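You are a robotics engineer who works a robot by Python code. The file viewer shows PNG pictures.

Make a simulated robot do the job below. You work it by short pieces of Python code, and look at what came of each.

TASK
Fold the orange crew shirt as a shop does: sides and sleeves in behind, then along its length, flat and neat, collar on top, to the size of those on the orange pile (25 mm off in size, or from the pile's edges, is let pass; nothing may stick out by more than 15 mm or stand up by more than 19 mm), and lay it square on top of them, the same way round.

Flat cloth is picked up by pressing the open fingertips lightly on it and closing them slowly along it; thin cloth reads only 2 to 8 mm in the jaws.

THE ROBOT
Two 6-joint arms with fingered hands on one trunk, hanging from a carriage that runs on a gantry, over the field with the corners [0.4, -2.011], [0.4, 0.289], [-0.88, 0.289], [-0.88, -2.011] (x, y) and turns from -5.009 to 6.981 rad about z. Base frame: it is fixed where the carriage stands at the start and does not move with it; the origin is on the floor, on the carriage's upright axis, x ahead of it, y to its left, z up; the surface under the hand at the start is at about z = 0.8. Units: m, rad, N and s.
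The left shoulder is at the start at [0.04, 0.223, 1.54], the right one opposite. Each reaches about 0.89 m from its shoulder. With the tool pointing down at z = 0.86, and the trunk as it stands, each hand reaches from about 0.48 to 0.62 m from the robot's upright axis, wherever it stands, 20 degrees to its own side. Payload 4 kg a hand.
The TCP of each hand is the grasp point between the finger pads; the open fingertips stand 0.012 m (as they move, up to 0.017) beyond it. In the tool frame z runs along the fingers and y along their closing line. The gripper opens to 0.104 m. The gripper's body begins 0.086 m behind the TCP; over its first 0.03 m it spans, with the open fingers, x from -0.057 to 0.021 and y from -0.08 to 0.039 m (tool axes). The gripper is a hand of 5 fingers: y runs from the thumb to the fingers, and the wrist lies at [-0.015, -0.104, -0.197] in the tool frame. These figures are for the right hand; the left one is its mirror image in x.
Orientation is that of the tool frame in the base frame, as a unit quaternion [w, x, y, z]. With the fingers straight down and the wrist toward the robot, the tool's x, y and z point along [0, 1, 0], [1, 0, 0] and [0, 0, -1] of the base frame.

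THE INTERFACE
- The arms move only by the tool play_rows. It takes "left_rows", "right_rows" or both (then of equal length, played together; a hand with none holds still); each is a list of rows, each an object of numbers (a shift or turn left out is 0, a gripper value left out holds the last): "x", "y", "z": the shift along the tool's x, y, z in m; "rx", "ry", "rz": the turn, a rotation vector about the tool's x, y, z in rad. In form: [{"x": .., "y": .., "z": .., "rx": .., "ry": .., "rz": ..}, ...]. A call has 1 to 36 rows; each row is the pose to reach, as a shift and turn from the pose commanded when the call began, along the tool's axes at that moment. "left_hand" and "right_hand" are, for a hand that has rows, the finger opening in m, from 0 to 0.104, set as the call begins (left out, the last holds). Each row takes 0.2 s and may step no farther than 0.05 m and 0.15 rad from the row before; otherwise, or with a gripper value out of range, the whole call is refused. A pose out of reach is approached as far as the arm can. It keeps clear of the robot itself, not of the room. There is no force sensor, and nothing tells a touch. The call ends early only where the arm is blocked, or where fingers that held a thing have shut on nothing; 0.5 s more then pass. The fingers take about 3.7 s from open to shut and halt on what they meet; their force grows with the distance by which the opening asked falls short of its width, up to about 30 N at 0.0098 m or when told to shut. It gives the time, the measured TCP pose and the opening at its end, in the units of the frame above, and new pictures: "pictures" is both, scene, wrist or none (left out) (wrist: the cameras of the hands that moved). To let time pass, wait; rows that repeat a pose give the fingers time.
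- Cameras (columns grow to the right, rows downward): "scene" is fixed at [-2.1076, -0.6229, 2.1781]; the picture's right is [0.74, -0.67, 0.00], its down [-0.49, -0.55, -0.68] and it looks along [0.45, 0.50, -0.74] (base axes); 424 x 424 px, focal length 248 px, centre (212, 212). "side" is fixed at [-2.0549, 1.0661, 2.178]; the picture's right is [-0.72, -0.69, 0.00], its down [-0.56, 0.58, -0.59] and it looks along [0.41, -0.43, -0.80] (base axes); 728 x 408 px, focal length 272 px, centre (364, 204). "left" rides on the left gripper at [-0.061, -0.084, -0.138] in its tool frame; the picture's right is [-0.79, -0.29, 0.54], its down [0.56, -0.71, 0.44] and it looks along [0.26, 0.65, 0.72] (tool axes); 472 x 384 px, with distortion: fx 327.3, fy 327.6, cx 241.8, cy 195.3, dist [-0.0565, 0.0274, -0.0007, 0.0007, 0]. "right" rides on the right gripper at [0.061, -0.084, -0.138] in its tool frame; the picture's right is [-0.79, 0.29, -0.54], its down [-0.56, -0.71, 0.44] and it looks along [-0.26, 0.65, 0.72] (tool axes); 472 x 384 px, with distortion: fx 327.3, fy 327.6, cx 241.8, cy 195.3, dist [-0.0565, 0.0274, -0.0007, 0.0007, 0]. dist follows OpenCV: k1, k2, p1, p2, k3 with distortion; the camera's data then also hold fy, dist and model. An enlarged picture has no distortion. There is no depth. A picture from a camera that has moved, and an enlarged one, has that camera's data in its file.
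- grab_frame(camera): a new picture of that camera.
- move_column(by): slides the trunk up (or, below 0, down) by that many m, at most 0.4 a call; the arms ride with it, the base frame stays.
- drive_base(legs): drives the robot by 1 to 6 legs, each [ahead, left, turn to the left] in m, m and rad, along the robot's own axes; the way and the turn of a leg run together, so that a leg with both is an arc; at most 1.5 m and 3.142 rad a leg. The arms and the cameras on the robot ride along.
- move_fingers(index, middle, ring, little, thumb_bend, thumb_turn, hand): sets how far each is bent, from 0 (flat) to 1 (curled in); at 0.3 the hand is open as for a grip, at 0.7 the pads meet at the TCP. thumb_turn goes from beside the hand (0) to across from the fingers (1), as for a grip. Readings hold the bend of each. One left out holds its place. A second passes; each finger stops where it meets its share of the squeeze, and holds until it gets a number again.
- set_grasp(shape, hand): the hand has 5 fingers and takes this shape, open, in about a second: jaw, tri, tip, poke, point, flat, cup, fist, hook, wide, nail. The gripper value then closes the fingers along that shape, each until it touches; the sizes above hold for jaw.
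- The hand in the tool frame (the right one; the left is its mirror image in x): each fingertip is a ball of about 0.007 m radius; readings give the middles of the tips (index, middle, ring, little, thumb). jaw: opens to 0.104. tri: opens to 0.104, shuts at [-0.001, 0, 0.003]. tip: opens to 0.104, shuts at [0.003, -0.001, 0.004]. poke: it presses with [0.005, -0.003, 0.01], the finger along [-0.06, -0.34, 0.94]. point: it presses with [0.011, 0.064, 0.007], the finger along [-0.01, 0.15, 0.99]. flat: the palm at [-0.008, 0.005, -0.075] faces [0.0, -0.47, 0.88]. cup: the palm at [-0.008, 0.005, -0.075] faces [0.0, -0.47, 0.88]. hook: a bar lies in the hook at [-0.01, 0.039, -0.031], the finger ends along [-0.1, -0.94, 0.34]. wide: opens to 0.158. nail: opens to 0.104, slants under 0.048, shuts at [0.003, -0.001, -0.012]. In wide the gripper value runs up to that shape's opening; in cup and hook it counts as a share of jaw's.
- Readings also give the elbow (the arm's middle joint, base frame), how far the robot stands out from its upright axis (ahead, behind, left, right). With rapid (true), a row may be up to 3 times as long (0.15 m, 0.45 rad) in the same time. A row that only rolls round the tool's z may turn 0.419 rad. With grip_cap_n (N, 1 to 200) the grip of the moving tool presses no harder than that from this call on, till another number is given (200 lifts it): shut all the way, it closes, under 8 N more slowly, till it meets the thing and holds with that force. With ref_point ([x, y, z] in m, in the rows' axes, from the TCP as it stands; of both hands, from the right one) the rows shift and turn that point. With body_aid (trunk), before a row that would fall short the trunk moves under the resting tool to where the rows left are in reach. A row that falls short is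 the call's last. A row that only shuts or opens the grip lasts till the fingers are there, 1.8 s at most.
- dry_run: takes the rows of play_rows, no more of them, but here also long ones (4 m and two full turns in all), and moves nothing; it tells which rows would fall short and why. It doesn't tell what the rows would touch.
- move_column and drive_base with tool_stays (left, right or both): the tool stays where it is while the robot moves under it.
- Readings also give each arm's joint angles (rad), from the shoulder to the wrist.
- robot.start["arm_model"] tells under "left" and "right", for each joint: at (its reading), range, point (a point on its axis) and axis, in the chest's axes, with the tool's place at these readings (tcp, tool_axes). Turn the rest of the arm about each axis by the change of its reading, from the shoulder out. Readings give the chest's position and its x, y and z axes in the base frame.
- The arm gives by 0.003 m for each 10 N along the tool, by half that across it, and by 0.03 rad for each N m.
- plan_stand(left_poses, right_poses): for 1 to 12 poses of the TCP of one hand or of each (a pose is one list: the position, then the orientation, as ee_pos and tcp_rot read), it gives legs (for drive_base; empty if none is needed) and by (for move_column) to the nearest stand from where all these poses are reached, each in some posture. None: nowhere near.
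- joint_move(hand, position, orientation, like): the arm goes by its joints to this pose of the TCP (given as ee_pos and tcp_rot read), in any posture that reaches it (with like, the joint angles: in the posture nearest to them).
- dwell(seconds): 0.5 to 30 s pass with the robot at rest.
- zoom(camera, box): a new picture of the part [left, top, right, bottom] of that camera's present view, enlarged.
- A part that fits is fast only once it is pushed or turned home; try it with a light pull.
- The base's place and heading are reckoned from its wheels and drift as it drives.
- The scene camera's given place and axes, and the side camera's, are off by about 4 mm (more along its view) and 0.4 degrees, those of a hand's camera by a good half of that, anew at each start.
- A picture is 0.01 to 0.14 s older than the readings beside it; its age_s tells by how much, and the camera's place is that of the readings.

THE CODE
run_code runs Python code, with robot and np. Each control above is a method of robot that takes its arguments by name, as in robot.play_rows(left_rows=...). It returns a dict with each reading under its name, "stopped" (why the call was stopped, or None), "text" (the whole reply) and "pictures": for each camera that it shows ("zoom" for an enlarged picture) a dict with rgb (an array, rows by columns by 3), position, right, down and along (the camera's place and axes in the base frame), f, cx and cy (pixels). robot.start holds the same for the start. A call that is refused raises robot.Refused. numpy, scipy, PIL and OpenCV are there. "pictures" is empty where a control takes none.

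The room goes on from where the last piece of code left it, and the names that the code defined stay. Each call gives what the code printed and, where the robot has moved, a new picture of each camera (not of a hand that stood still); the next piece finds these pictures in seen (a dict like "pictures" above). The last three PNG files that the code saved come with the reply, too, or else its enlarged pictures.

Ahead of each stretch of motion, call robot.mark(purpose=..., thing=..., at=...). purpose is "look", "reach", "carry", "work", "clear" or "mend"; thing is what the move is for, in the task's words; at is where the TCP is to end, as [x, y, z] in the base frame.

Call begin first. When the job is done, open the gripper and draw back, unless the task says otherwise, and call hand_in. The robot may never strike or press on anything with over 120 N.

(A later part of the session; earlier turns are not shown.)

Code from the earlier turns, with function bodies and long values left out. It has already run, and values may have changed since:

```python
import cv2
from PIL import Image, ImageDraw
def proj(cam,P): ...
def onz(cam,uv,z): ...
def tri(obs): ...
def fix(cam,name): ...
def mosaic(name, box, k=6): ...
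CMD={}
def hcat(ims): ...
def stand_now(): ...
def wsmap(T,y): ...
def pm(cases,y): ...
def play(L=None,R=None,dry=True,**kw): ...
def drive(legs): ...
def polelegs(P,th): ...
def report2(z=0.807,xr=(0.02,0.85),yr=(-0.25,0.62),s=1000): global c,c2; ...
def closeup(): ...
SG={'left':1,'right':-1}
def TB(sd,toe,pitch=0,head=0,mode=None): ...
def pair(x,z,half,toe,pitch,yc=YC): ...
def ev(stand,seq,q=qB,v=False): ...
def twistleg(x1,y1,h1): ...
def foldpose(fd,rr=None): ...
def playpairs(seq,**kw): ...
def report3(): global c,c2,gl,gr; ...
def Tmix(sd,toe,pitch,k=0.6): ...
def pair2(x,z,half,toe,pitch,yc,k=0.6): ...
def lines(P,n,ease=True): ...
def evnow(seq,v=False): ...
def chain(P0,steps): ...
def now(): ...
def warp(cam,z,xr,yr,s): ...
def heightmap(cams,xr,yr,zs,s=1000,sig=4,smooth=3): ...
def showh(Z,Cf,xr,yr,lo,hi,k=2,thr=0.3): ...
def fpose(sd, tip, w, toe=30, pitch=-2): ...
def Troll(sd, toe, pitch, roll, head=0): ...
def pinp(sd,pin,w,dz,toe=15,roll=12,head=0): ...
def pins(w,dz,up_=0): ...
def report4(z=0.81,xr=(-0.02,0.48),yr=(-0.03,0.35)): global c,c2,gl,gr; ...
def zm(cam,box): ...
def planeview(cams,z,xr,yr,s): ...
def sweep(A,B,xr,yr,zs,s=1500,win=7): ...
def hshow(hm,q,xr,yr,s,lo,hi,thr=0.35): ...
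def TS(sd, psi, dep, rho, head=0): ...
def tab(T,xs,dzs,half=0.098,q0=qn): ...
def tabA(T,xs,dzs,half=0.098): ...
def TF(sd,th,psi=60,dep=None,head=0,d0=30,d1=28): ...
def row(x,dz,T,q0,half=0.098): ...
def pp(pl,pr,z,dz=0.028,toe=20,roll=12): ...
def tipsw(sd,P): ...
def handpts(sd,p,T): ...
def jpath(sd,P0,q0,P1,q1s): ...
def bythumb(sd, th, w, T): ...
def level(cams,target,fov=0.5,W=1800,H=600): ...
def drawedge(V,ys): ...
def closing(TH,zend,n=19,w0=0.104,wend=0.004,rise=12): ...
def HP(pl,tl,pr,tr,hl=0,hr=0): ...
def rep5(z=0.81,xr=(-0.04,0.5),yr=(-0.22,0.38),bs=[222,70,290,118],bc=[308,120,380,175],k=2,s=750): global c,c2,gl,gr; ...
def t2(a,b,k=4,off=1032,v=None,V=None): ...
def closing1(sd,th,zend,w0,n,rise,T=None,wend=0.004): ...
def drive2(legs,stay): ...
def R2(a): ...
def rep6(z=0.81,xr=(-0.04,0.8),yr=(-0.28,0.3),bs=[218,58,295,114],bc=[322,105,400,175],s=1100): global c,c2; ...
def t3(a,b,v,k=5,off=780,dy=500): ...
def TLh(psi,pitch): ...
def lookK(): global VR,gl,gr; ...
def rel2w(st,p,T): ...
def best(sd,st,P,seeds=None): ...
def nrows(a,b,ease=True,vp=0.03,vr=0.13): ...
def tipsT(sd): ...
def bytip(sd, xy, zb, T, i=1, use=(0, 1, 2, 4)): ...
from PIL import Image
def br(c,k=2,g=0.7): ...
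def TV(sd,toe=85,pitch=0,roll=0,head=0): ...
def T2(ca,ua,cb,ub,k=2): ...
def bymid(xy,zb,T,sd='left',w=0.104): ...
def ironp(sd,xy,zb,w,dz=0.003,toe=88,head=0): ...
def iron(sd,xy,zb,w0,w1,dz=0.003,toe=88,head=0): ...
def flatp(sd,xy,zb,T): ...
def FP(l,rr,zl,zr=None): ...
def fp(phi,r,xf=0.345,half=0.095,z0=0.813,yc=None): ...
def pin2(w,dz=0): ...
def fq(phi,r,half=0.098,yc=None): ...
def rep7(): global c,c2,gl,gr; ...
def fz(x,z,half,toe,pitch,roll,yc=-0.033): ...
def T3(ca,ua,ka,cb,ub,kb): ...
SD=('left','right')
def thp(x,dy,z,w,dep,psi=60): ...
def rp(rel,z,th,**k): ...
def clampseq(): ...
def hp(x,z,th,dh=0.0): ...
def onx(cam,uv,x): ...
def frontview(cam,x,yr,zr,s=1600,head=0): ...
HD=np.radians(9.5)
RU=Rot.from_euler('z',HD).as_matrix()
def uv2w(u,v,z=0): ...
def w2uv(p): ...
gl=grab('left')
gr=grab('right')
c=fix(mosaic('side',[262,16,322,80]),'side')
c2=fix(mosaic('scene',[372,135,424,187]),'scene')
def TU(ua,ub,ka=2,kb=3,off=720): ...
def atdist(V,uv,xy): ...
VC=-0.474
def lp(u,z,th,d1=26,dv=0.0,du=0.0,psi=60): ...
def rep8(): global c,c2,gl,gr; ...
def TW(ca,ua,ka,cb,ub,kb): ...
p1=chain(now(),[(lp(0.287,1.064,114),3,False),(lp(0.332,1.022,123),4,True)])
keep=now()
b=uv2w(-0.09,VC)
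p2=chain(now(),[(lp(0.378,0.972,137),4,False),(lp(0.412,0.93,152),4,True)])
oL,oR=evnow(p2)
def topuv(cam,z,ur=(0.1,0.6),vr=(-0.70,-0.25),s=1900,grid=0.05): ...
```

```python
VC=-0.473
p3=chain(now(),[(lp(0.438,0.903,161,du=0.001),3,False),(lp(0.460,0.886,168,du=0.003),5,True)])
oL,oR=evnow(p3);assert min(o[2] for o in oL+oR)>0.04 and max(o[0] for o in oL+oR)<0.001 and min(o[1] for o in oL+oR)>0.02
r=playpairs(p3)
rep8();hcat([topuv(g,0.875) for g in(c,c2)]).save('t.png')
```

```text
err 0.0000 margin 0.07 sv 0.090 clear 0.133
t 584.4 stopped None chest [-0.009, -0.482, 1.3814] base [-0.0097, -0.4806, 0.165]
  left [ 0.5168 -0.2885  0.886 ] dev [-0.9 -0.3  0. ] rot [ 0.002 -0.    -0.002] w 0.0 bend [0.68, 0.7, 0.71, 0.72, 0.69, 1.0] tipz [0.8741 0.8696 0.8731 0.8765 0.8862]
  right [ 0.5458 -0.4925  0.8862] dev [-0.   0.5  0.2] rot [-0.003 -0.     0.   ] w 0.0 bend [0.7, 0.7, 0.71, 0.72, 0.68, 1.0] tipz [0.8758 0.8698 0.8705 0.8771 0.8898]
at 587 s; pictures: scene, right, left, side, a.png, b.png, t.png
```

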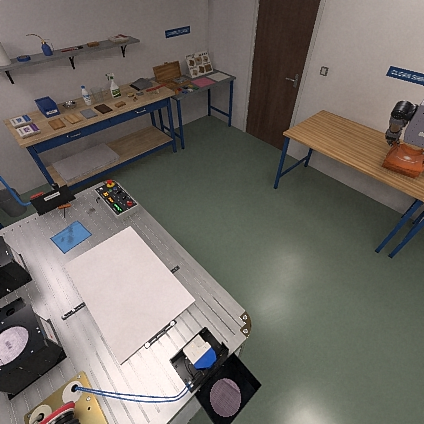

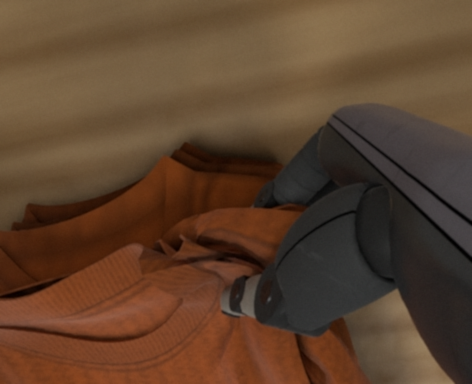

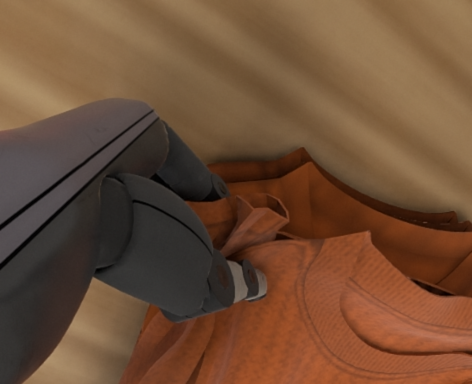

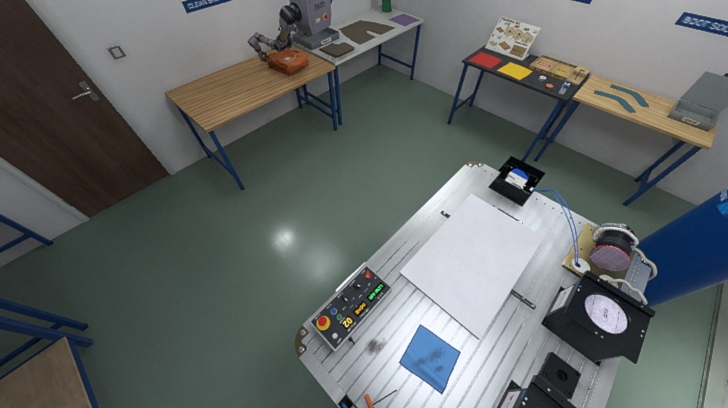

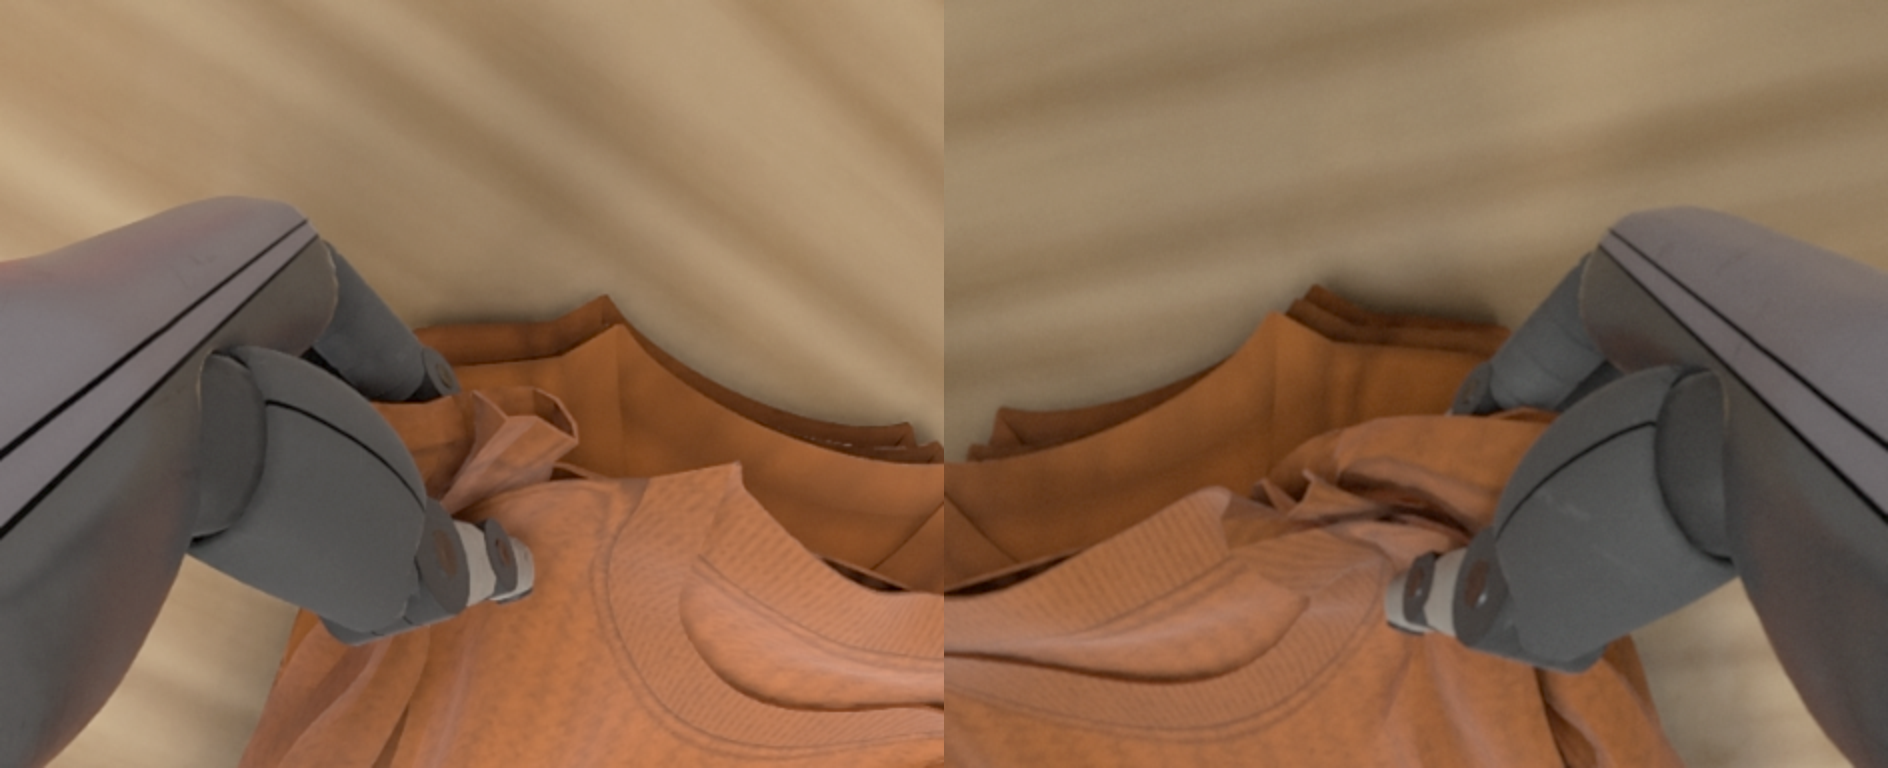

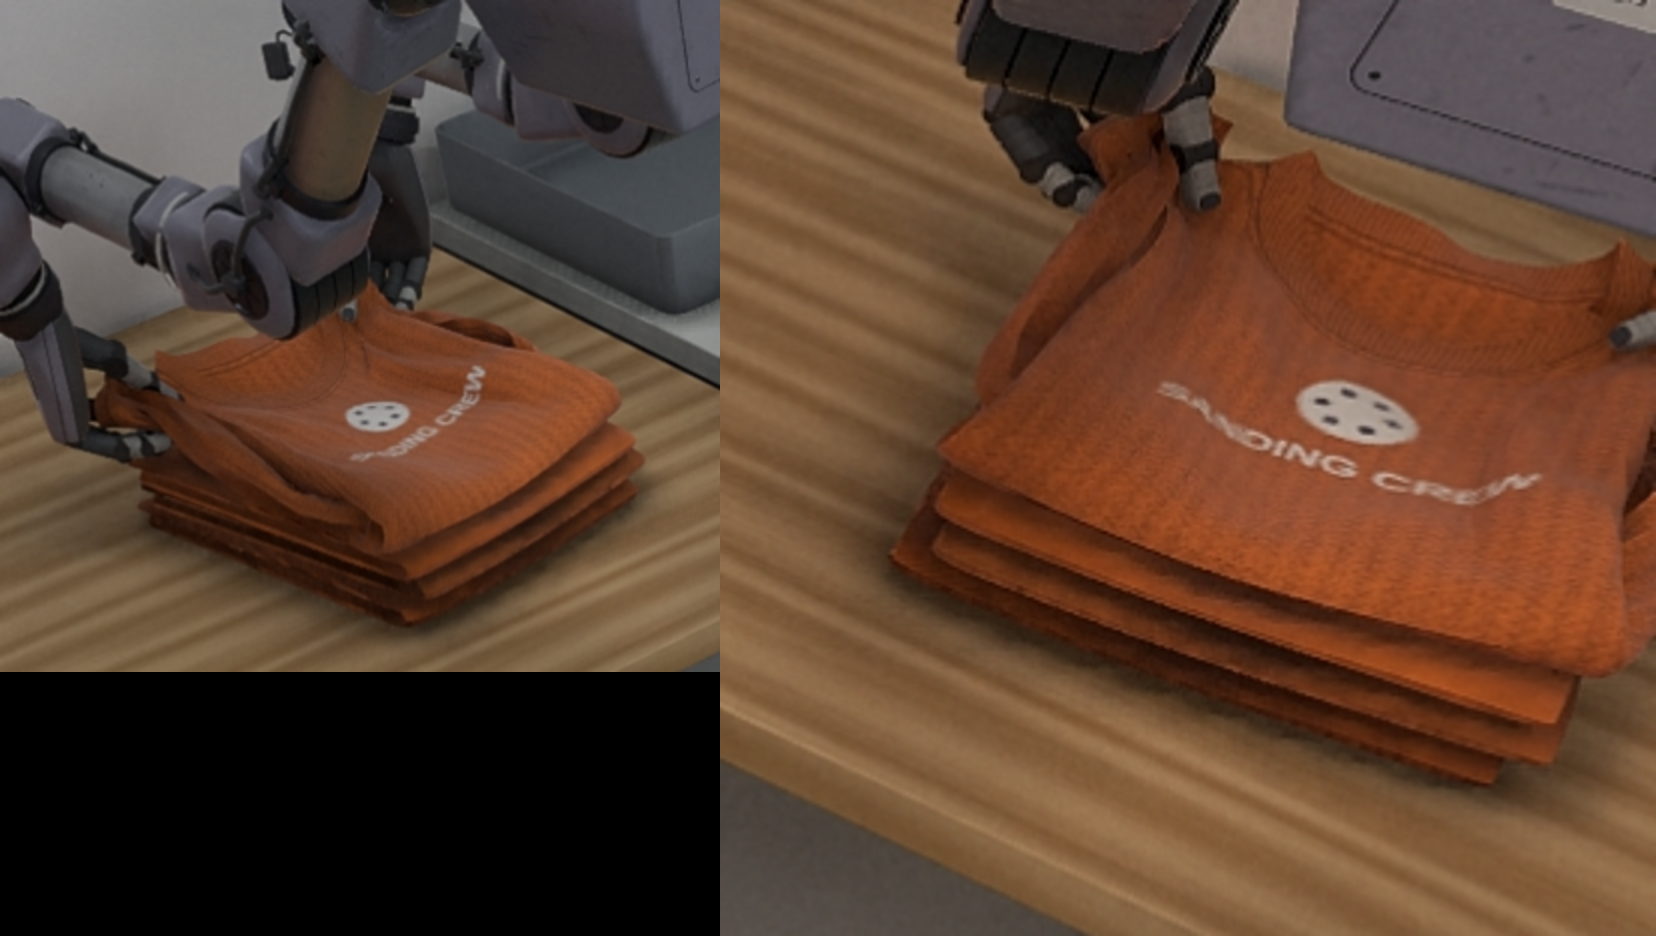

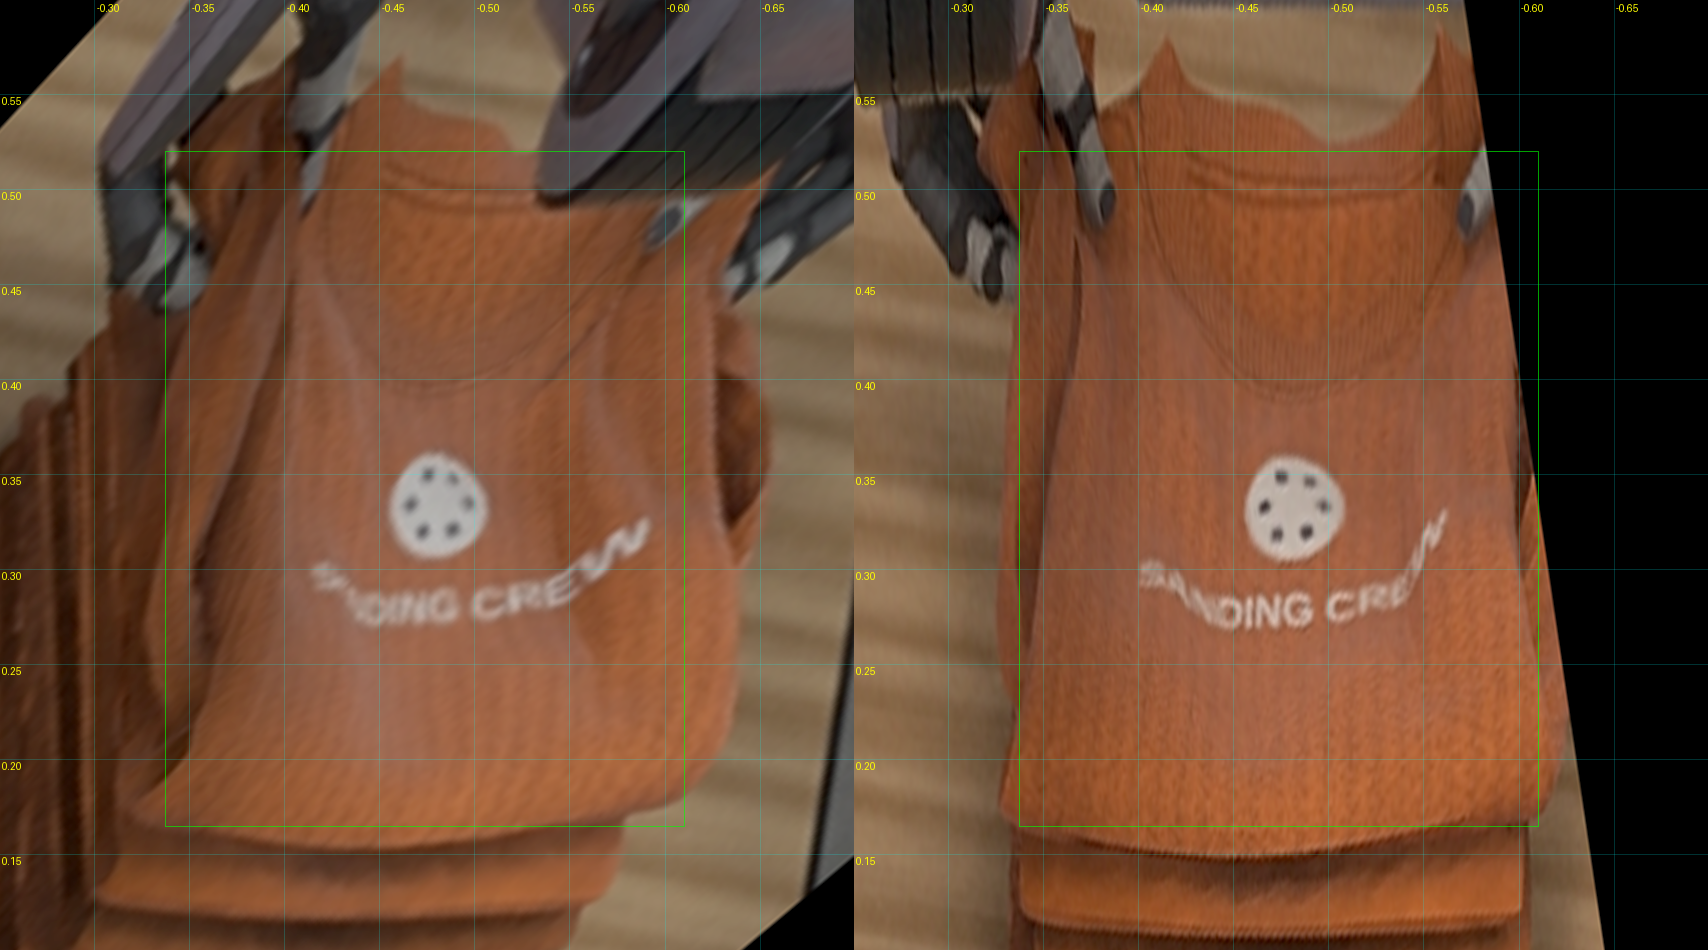

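```python
print('L tip',TU((157,352),(1311,150)),'R tip',TW(gr,(1225-944,490),2,c2,(1620-720,240),3))
P0=now();seq=[]
for i in range(1,15):
    w=min(0.06,0.028*max(0,0.2*i-0.05))
    out=np.interp(i,[0,4,5,6,11,13,14],[0,0,0.004,0.011,0.061,0.083,0.089]);dz=np.interp(i,[0,4,10,14],[0,-0.005,-0.005,0.008])
    seq.append([(P0[k][0]-P0[k][1][:,1]*(w/2)+uv2w(0,SG[sd]*out,dz),P0[k][1]) for k,sd in enumerate(SD)])
oL,oR=evnow(seq);assert min(o[2] for o in oL+oR)>0.04 and max(o[0] for o in oL+oR)<0.001 and min(o[1] for o in oL+oR)>0.02
print(w2uv(seq[-1][0][0]),handpts('right',*seq[-1][1]).round(3))
robot.mark(purpose='clear',thing='orange crew shirt',at=seq[-1][0][0].tolist())
r=playpairs(seq,lh=0.06,rh=0.06)
rep8();hcat([topuv(g,0.875) for g in(c,c2)]).save('t.png')
```

```text
L tip (array([ 0.5047, -0.4103,  0.9098]), array([0.0007, 0.0007])) R tip (array([ 0.4919, -0.5485,  0.9179]), array([0.0014, 0.0014]))
err 0.0001 margin 0.15 sv 0.091 clear 0.125
[ 0.4511 -0.2919  0.9192] [[ 0.577 -0.575  0.867]
 [ 0.547 -0.604  0.86 ]
 [ 0.536 -0.631  0.869]
 [ 0.514 -0.547  0.971]
 [ 0.621 -0.606  1.072]
 [ 0.515 -0.655  1.027]
 [ 0.569 -0.691  0.928]
 [ 0.628 -0.641  0.942]
 [ 0.582 -0.69   1.105]]
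t 591.9 stopped None chest [-0.0088, -0.482, 1.3814] base [-0.0097, -0.4806, 0.165]
  left [ 0.4928 -0.2135  0.919 ] dev [-0.3 -0.1 -0.2] rot [ 0.002  0.001 -0.   ] w 0.0616 bend [0.47, 0.46, 0.47, 0.47, 0.46, 1.0] tipz [0.8801 0.8765 0.876  0.8777 0.9424]
  right [ 0.5471 -0.5715  0.9192] dev [0.2 0.2 0. ] rot [0.    0.002 0.004] w 0.06 bend [0.47, 0.47, 0.47, 0.47, 0.48, 0.99] tipz [0.881  0.8771 0.8762 0.8769 0.9424]
at 592 s; pictures: scene, right, left, side, a.png, b.png, t.png
```

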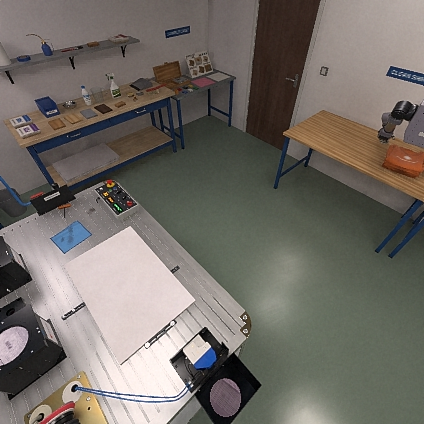

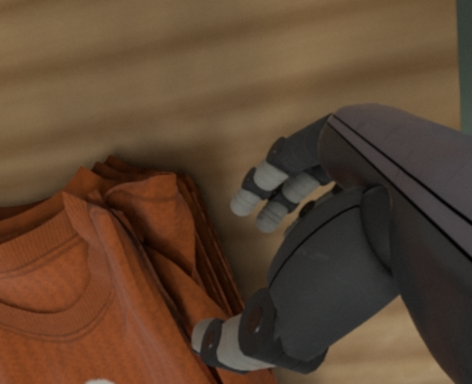

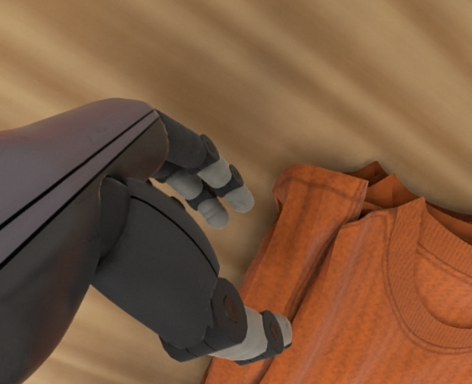

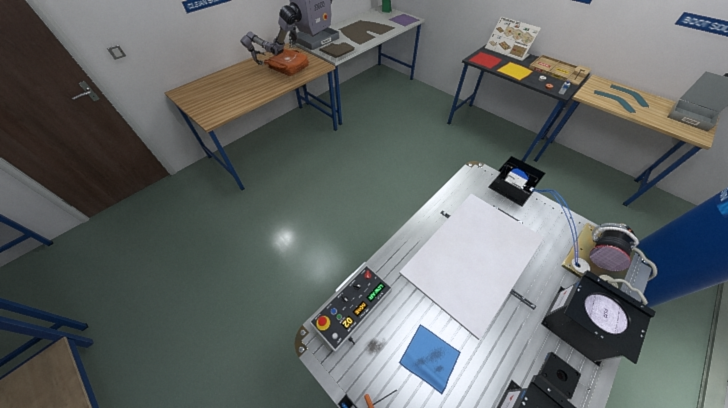

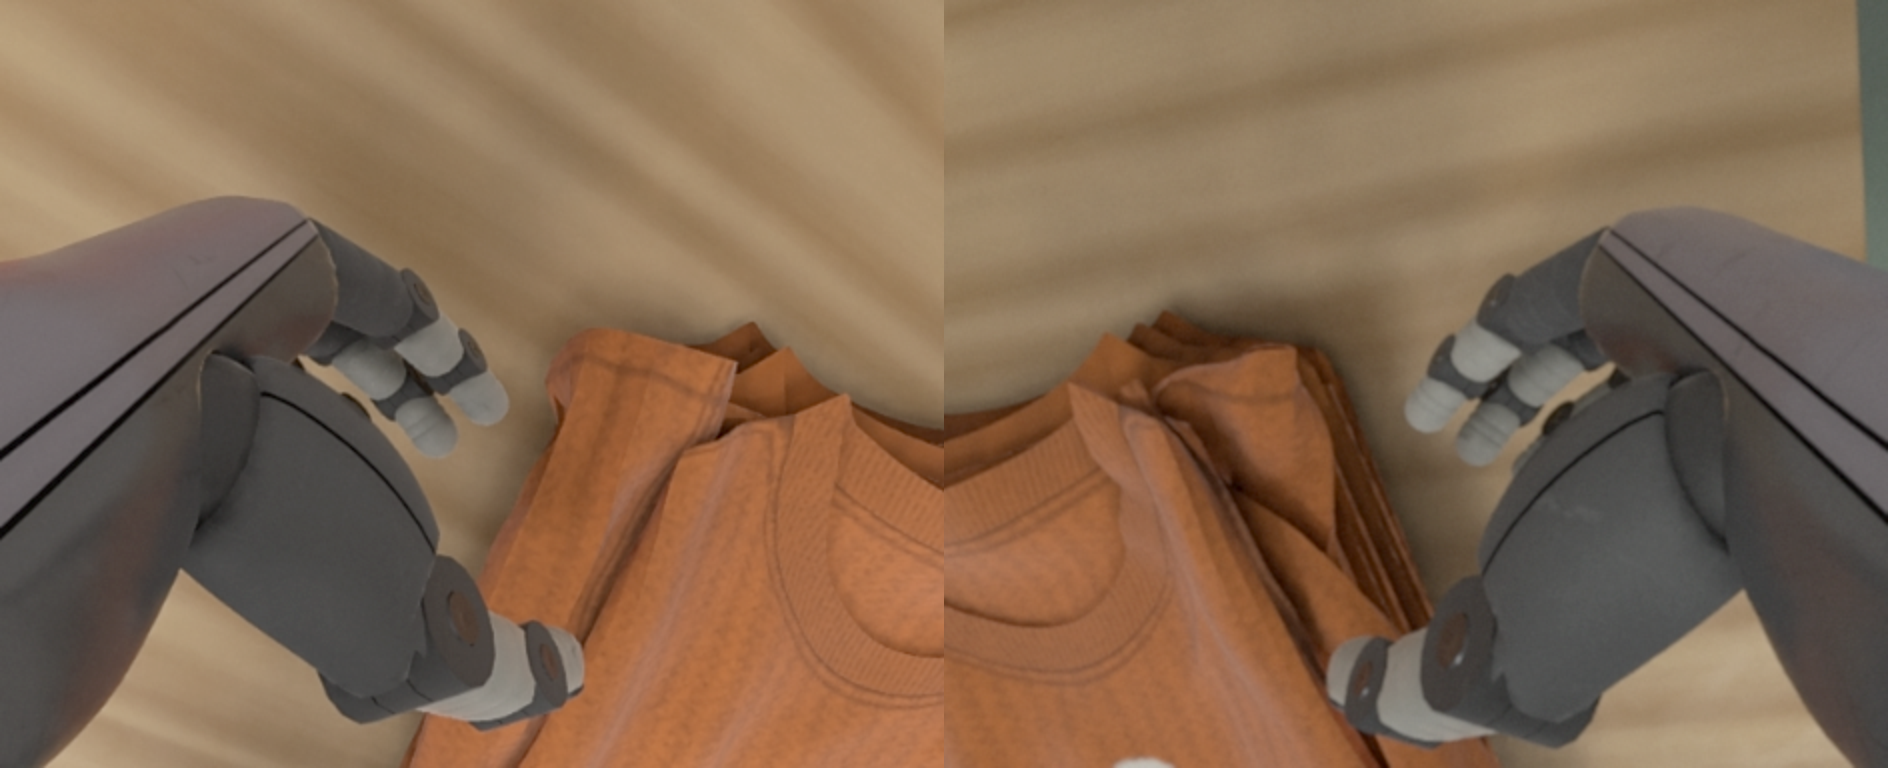

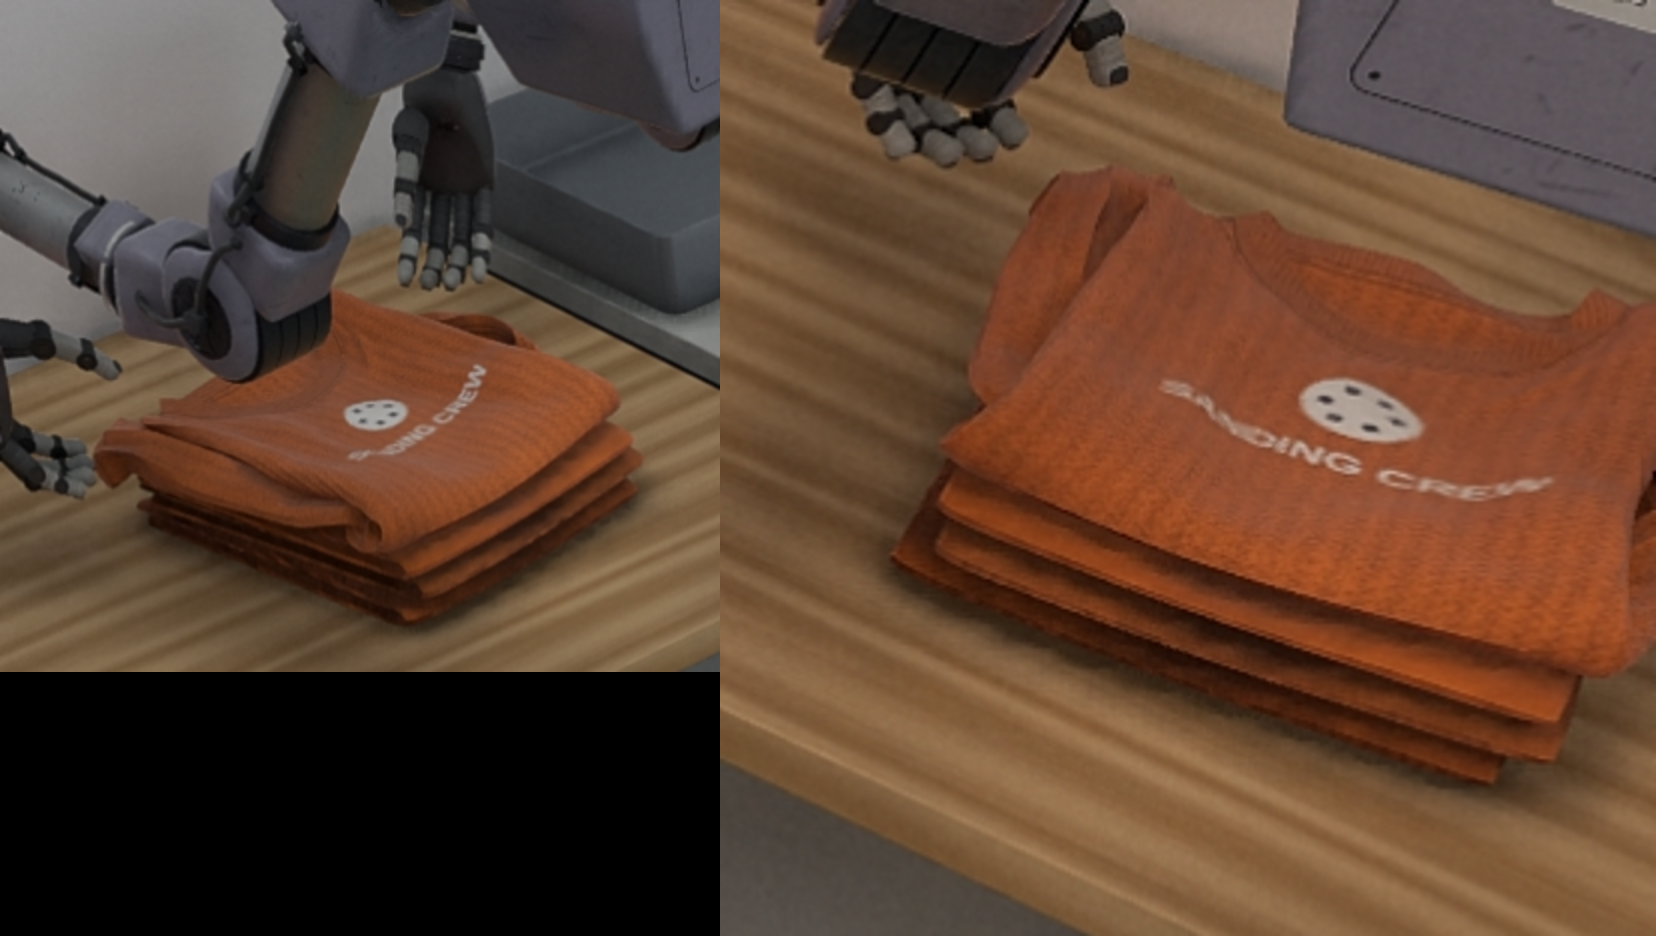

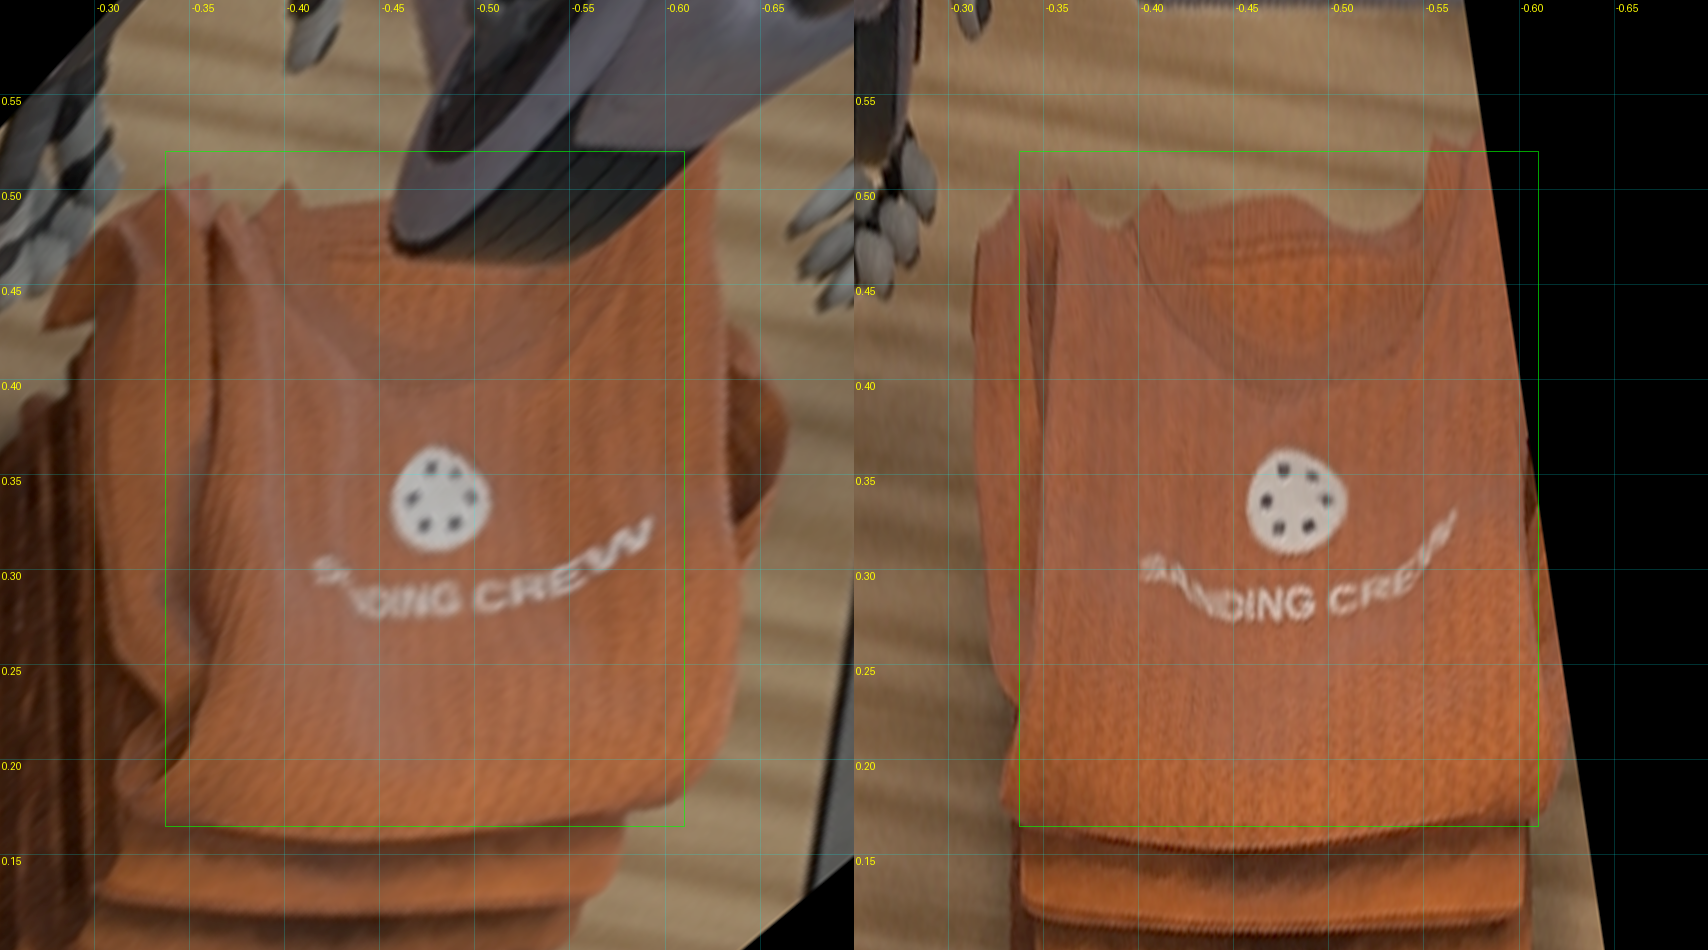

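```python
print(stand_now(), w2uv(CMD['left'][0]))
a1=zm('left',[255,150,435,296]);a2=zm('right',[50,140,230,286])
hcat([br(a1),br(a2)]).save('a.png')
s1=fix(mosaic('side',[262,48,312,78]),'side')
br(s1,6).save('b.png')
hcat([topuv(g,0.875) for g in(gl,gr)]).save('u.png')
print(w2uv(gl['position']),w2uv(gr['position']))
```

```text
(-0.0088, -0.482, np.float64(0.1646390521155713), 1.3814) [ 0.4511 -0.2919  0.9192]
[ 0.5174 -0.2457  1.0709] [ 0.5129 -0.7005  1.0719]
at 592 s; pictures: a.png, b.png, u.png
```

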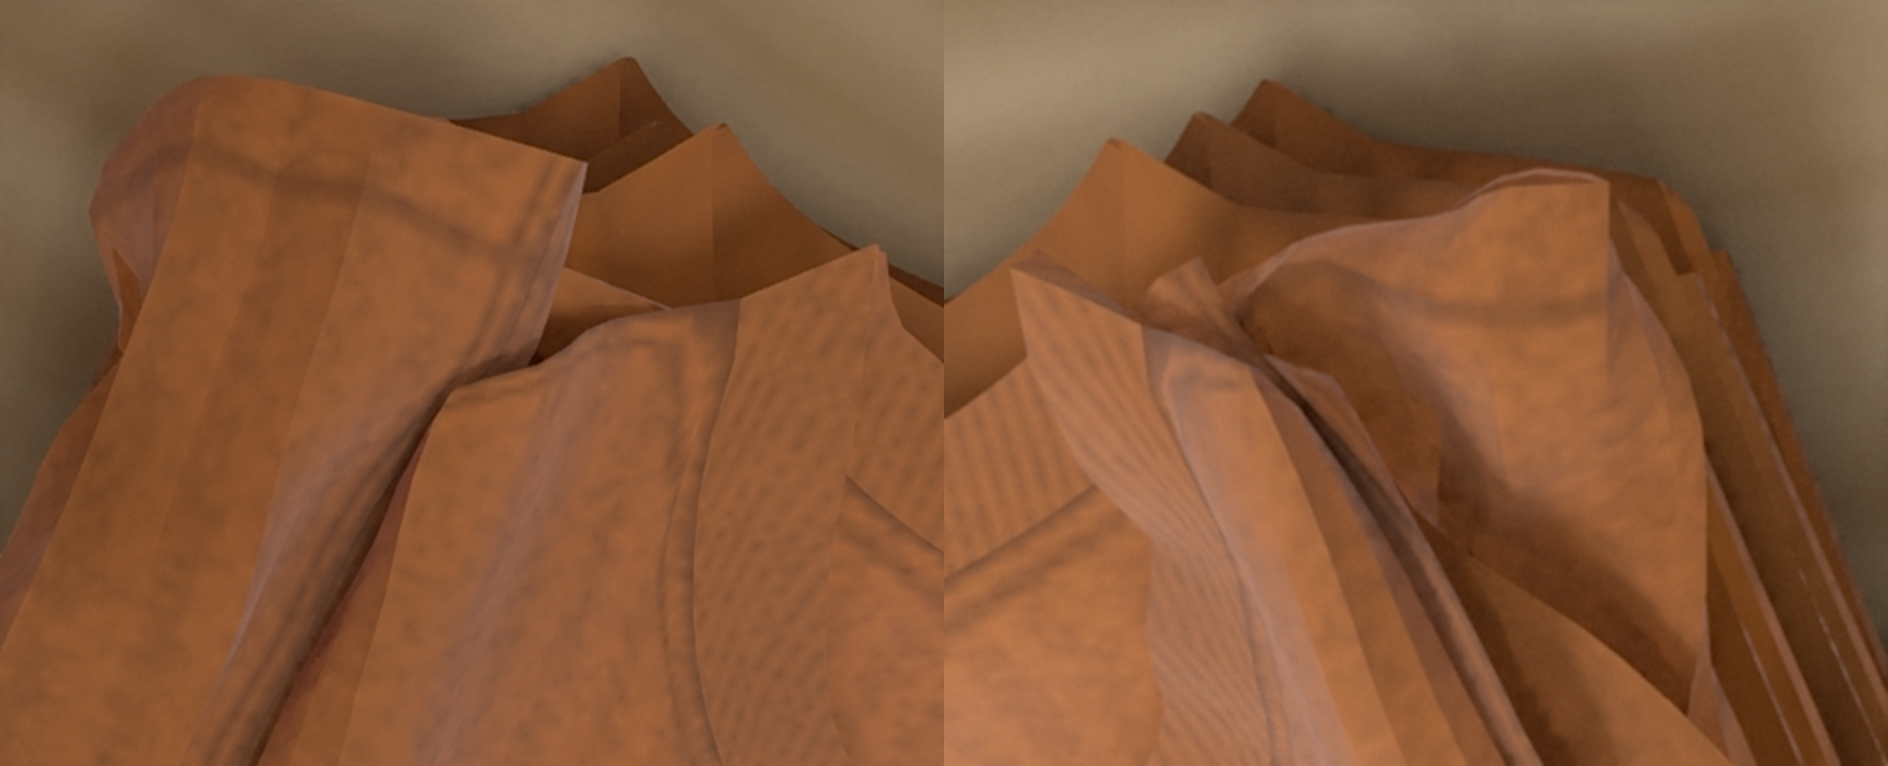

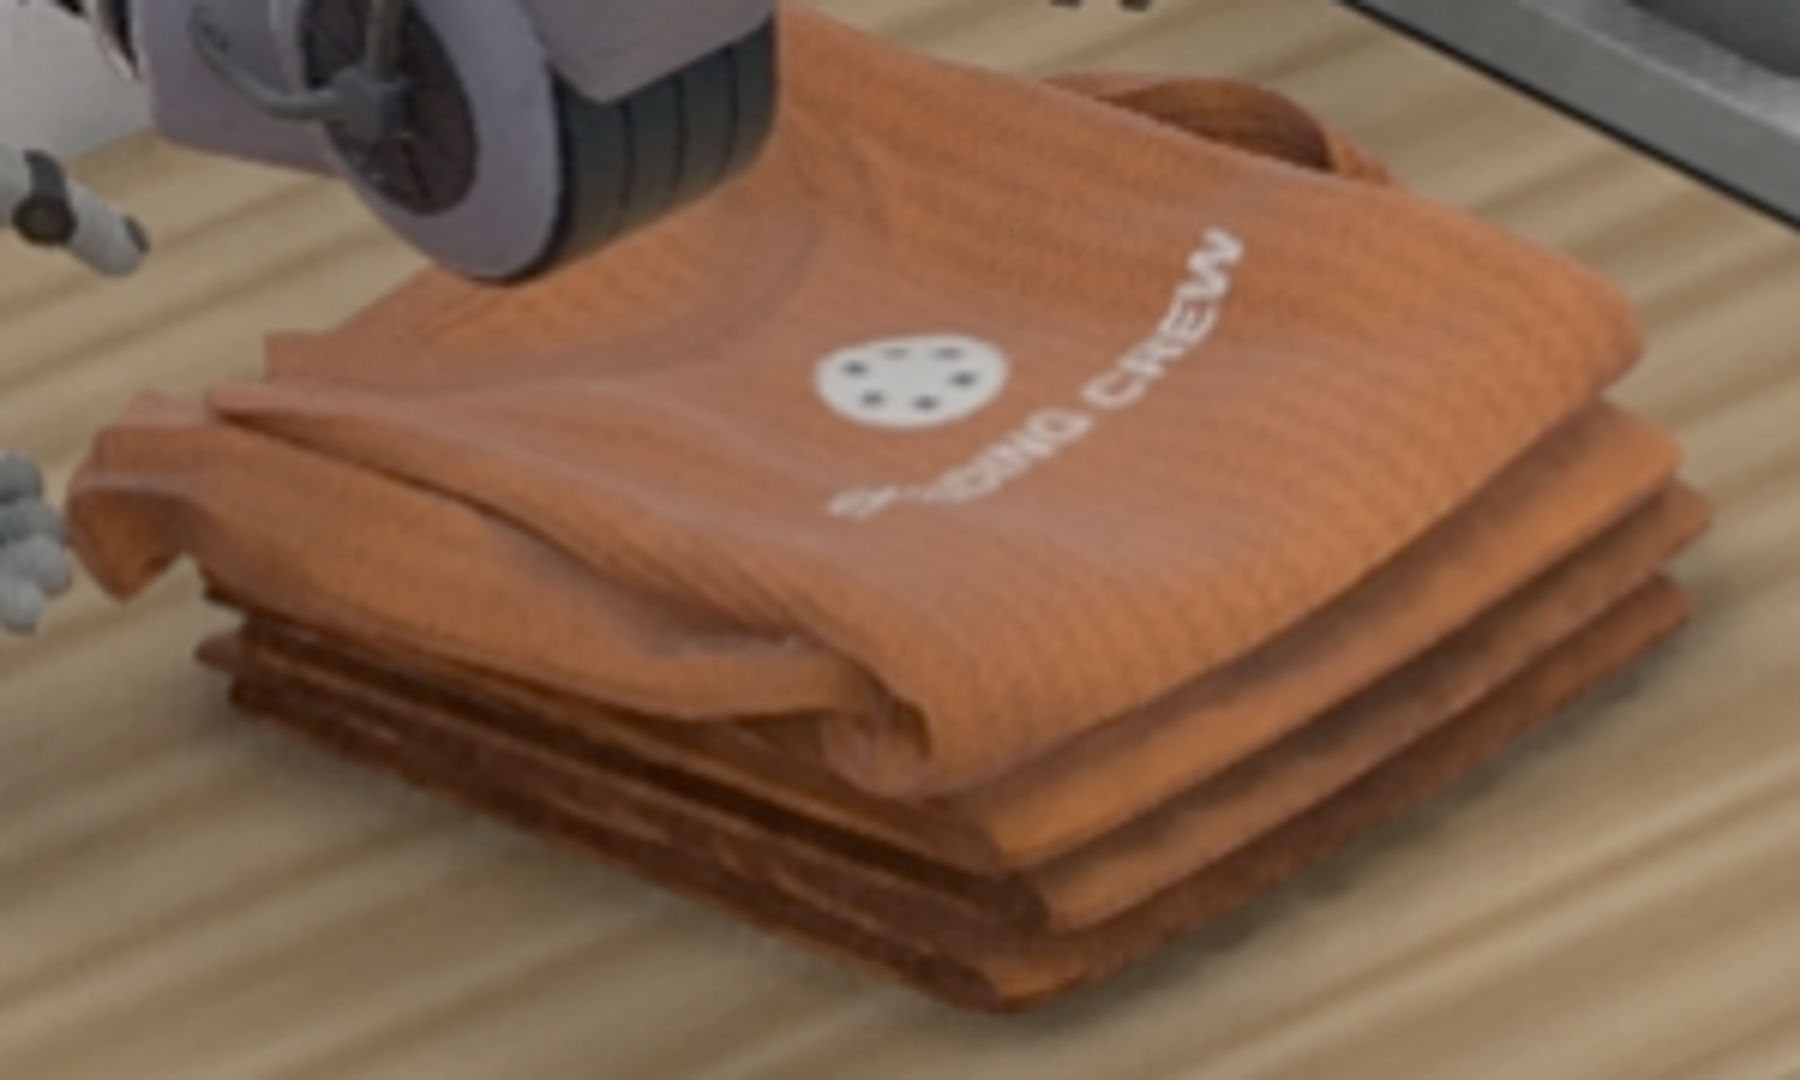

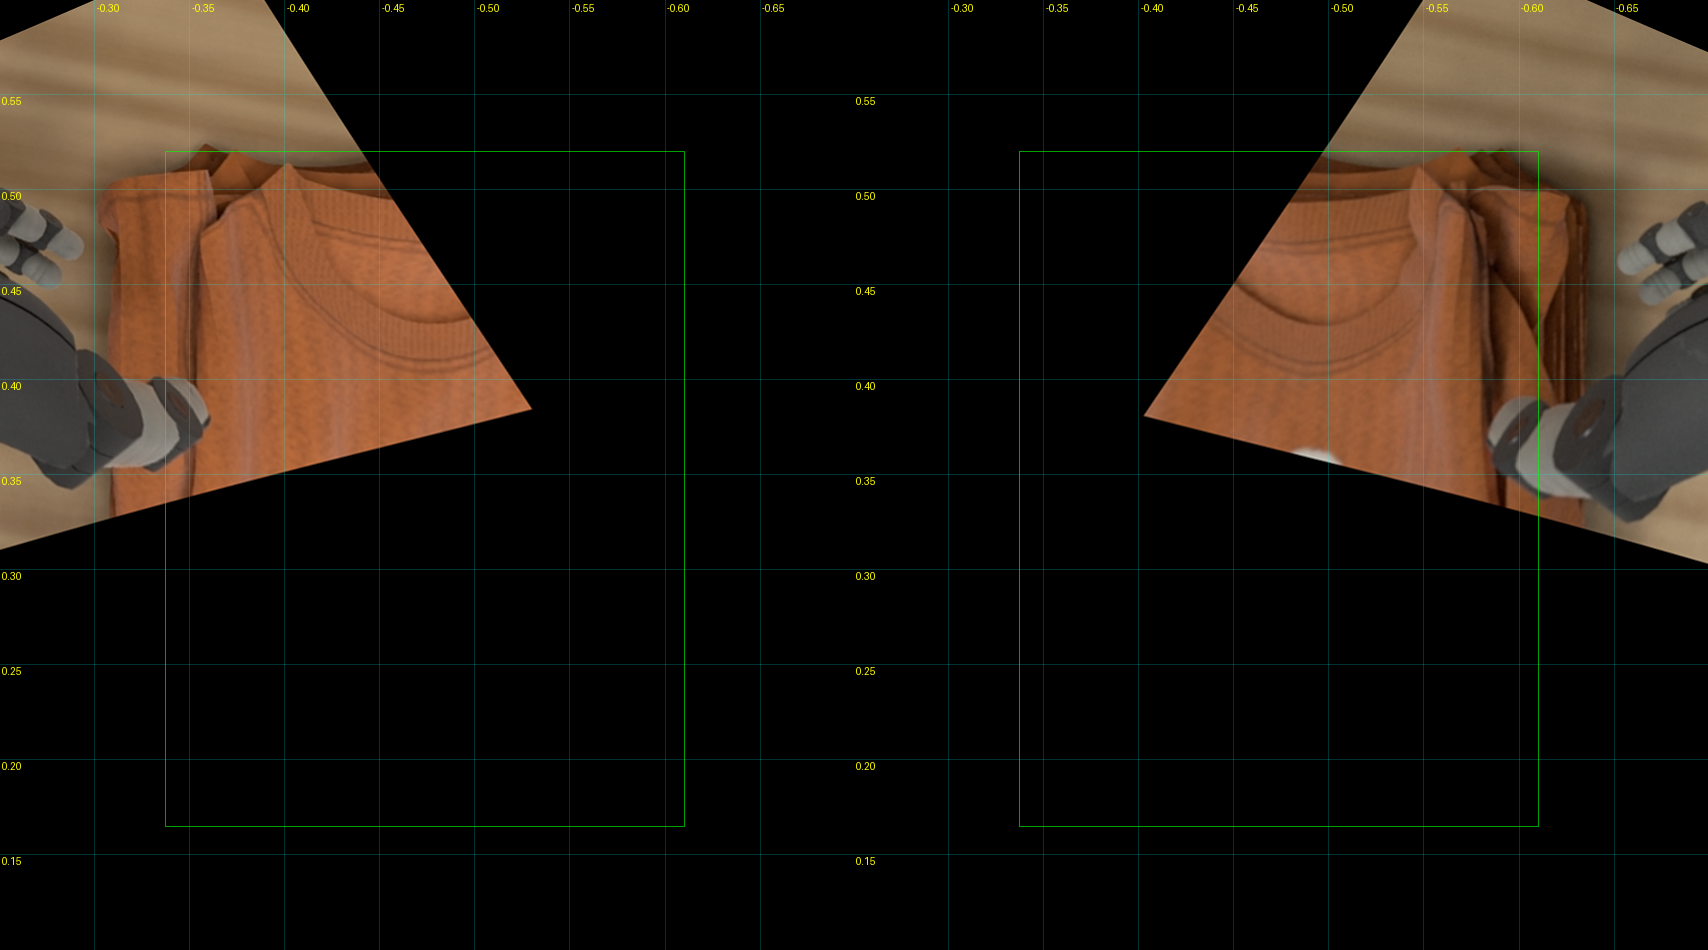

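```python
s2=fix(mosaic('scene',[382,140,424,178]),'scene')
br(s2,6).save('c.png')
print('L shoulder corner',TW(a1,(447,392),2,s1,(210,400),6))
print('L seam corner',TW(a1,(585,165),2,s1,(137,397),6))
print('L collar tip',TW(a1,(878,247),2,s1,(267,337),6))
print('L hem outer top',TW(a1,(200,80),2,s1,(75,490),6))
print('L hem outer low',TW(a1,(92,215),2,s1,(125,597),6))
print('R collar tip',TW(a2,(1030-944,252),2,c2,(1592-720,290),3))
print('R shoulder',TW(a2,(1250-944,365),2,c2,(1645-720,305),3))
print('logo',TU((376,415),(1361,410)))
for sd in SD:print(sd,[w2uv(CMD[sd][0]+CMD[sd][1]@t).round(3).tolist() for t in tipsT(sd)])
```

```text
L shoulder corner (array([ 0.4773, -0.3543,  0.8809]), array([0.0021, 0.0021]))
L seam corner (array([ 0.5105, -0.3588,  0.8734]), array([0.0009, 0.0009]))
L collar tip (array([ 0.5137, -0.4076,  0.8685]), array([0.0007, 0.0007]))
L hem outer top (array([ 0.5001, -0.316 ,  0.8649]), array([0.0049, 0.0049]))
L hem outer low (array([ 0.4779, -0.3109,  0.8463]), array([0.0005, 0.0005]))
R collar tip (array([ 0.5135, -0.5531,  0.8798]), array([0.0009, 0.0009]))
R shoulder (array([ 0.4923, -0.5763,  0.8889]), array([0.0039, 0.0039]))
logo (array([ 0.3382, -0.4827,  0.874 ]), array([0.0004, 0.0004]))
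left [[0.472, -0.286, 0.887], [0.456, -0.276, 0.884], [0.441, -0.264, 0.883], [0.427, -0.244, 0.885], [0.435, -0.308, 0.95]]
right [[0.466, -0.661, 0.888], [0.449, -0.669, 0.884], [0.435, -0.681, 0.883], [0.421, -0.703, 0.884], [0.43, -0.637, 0.949]]
at 592 s; pictures: c.png
```

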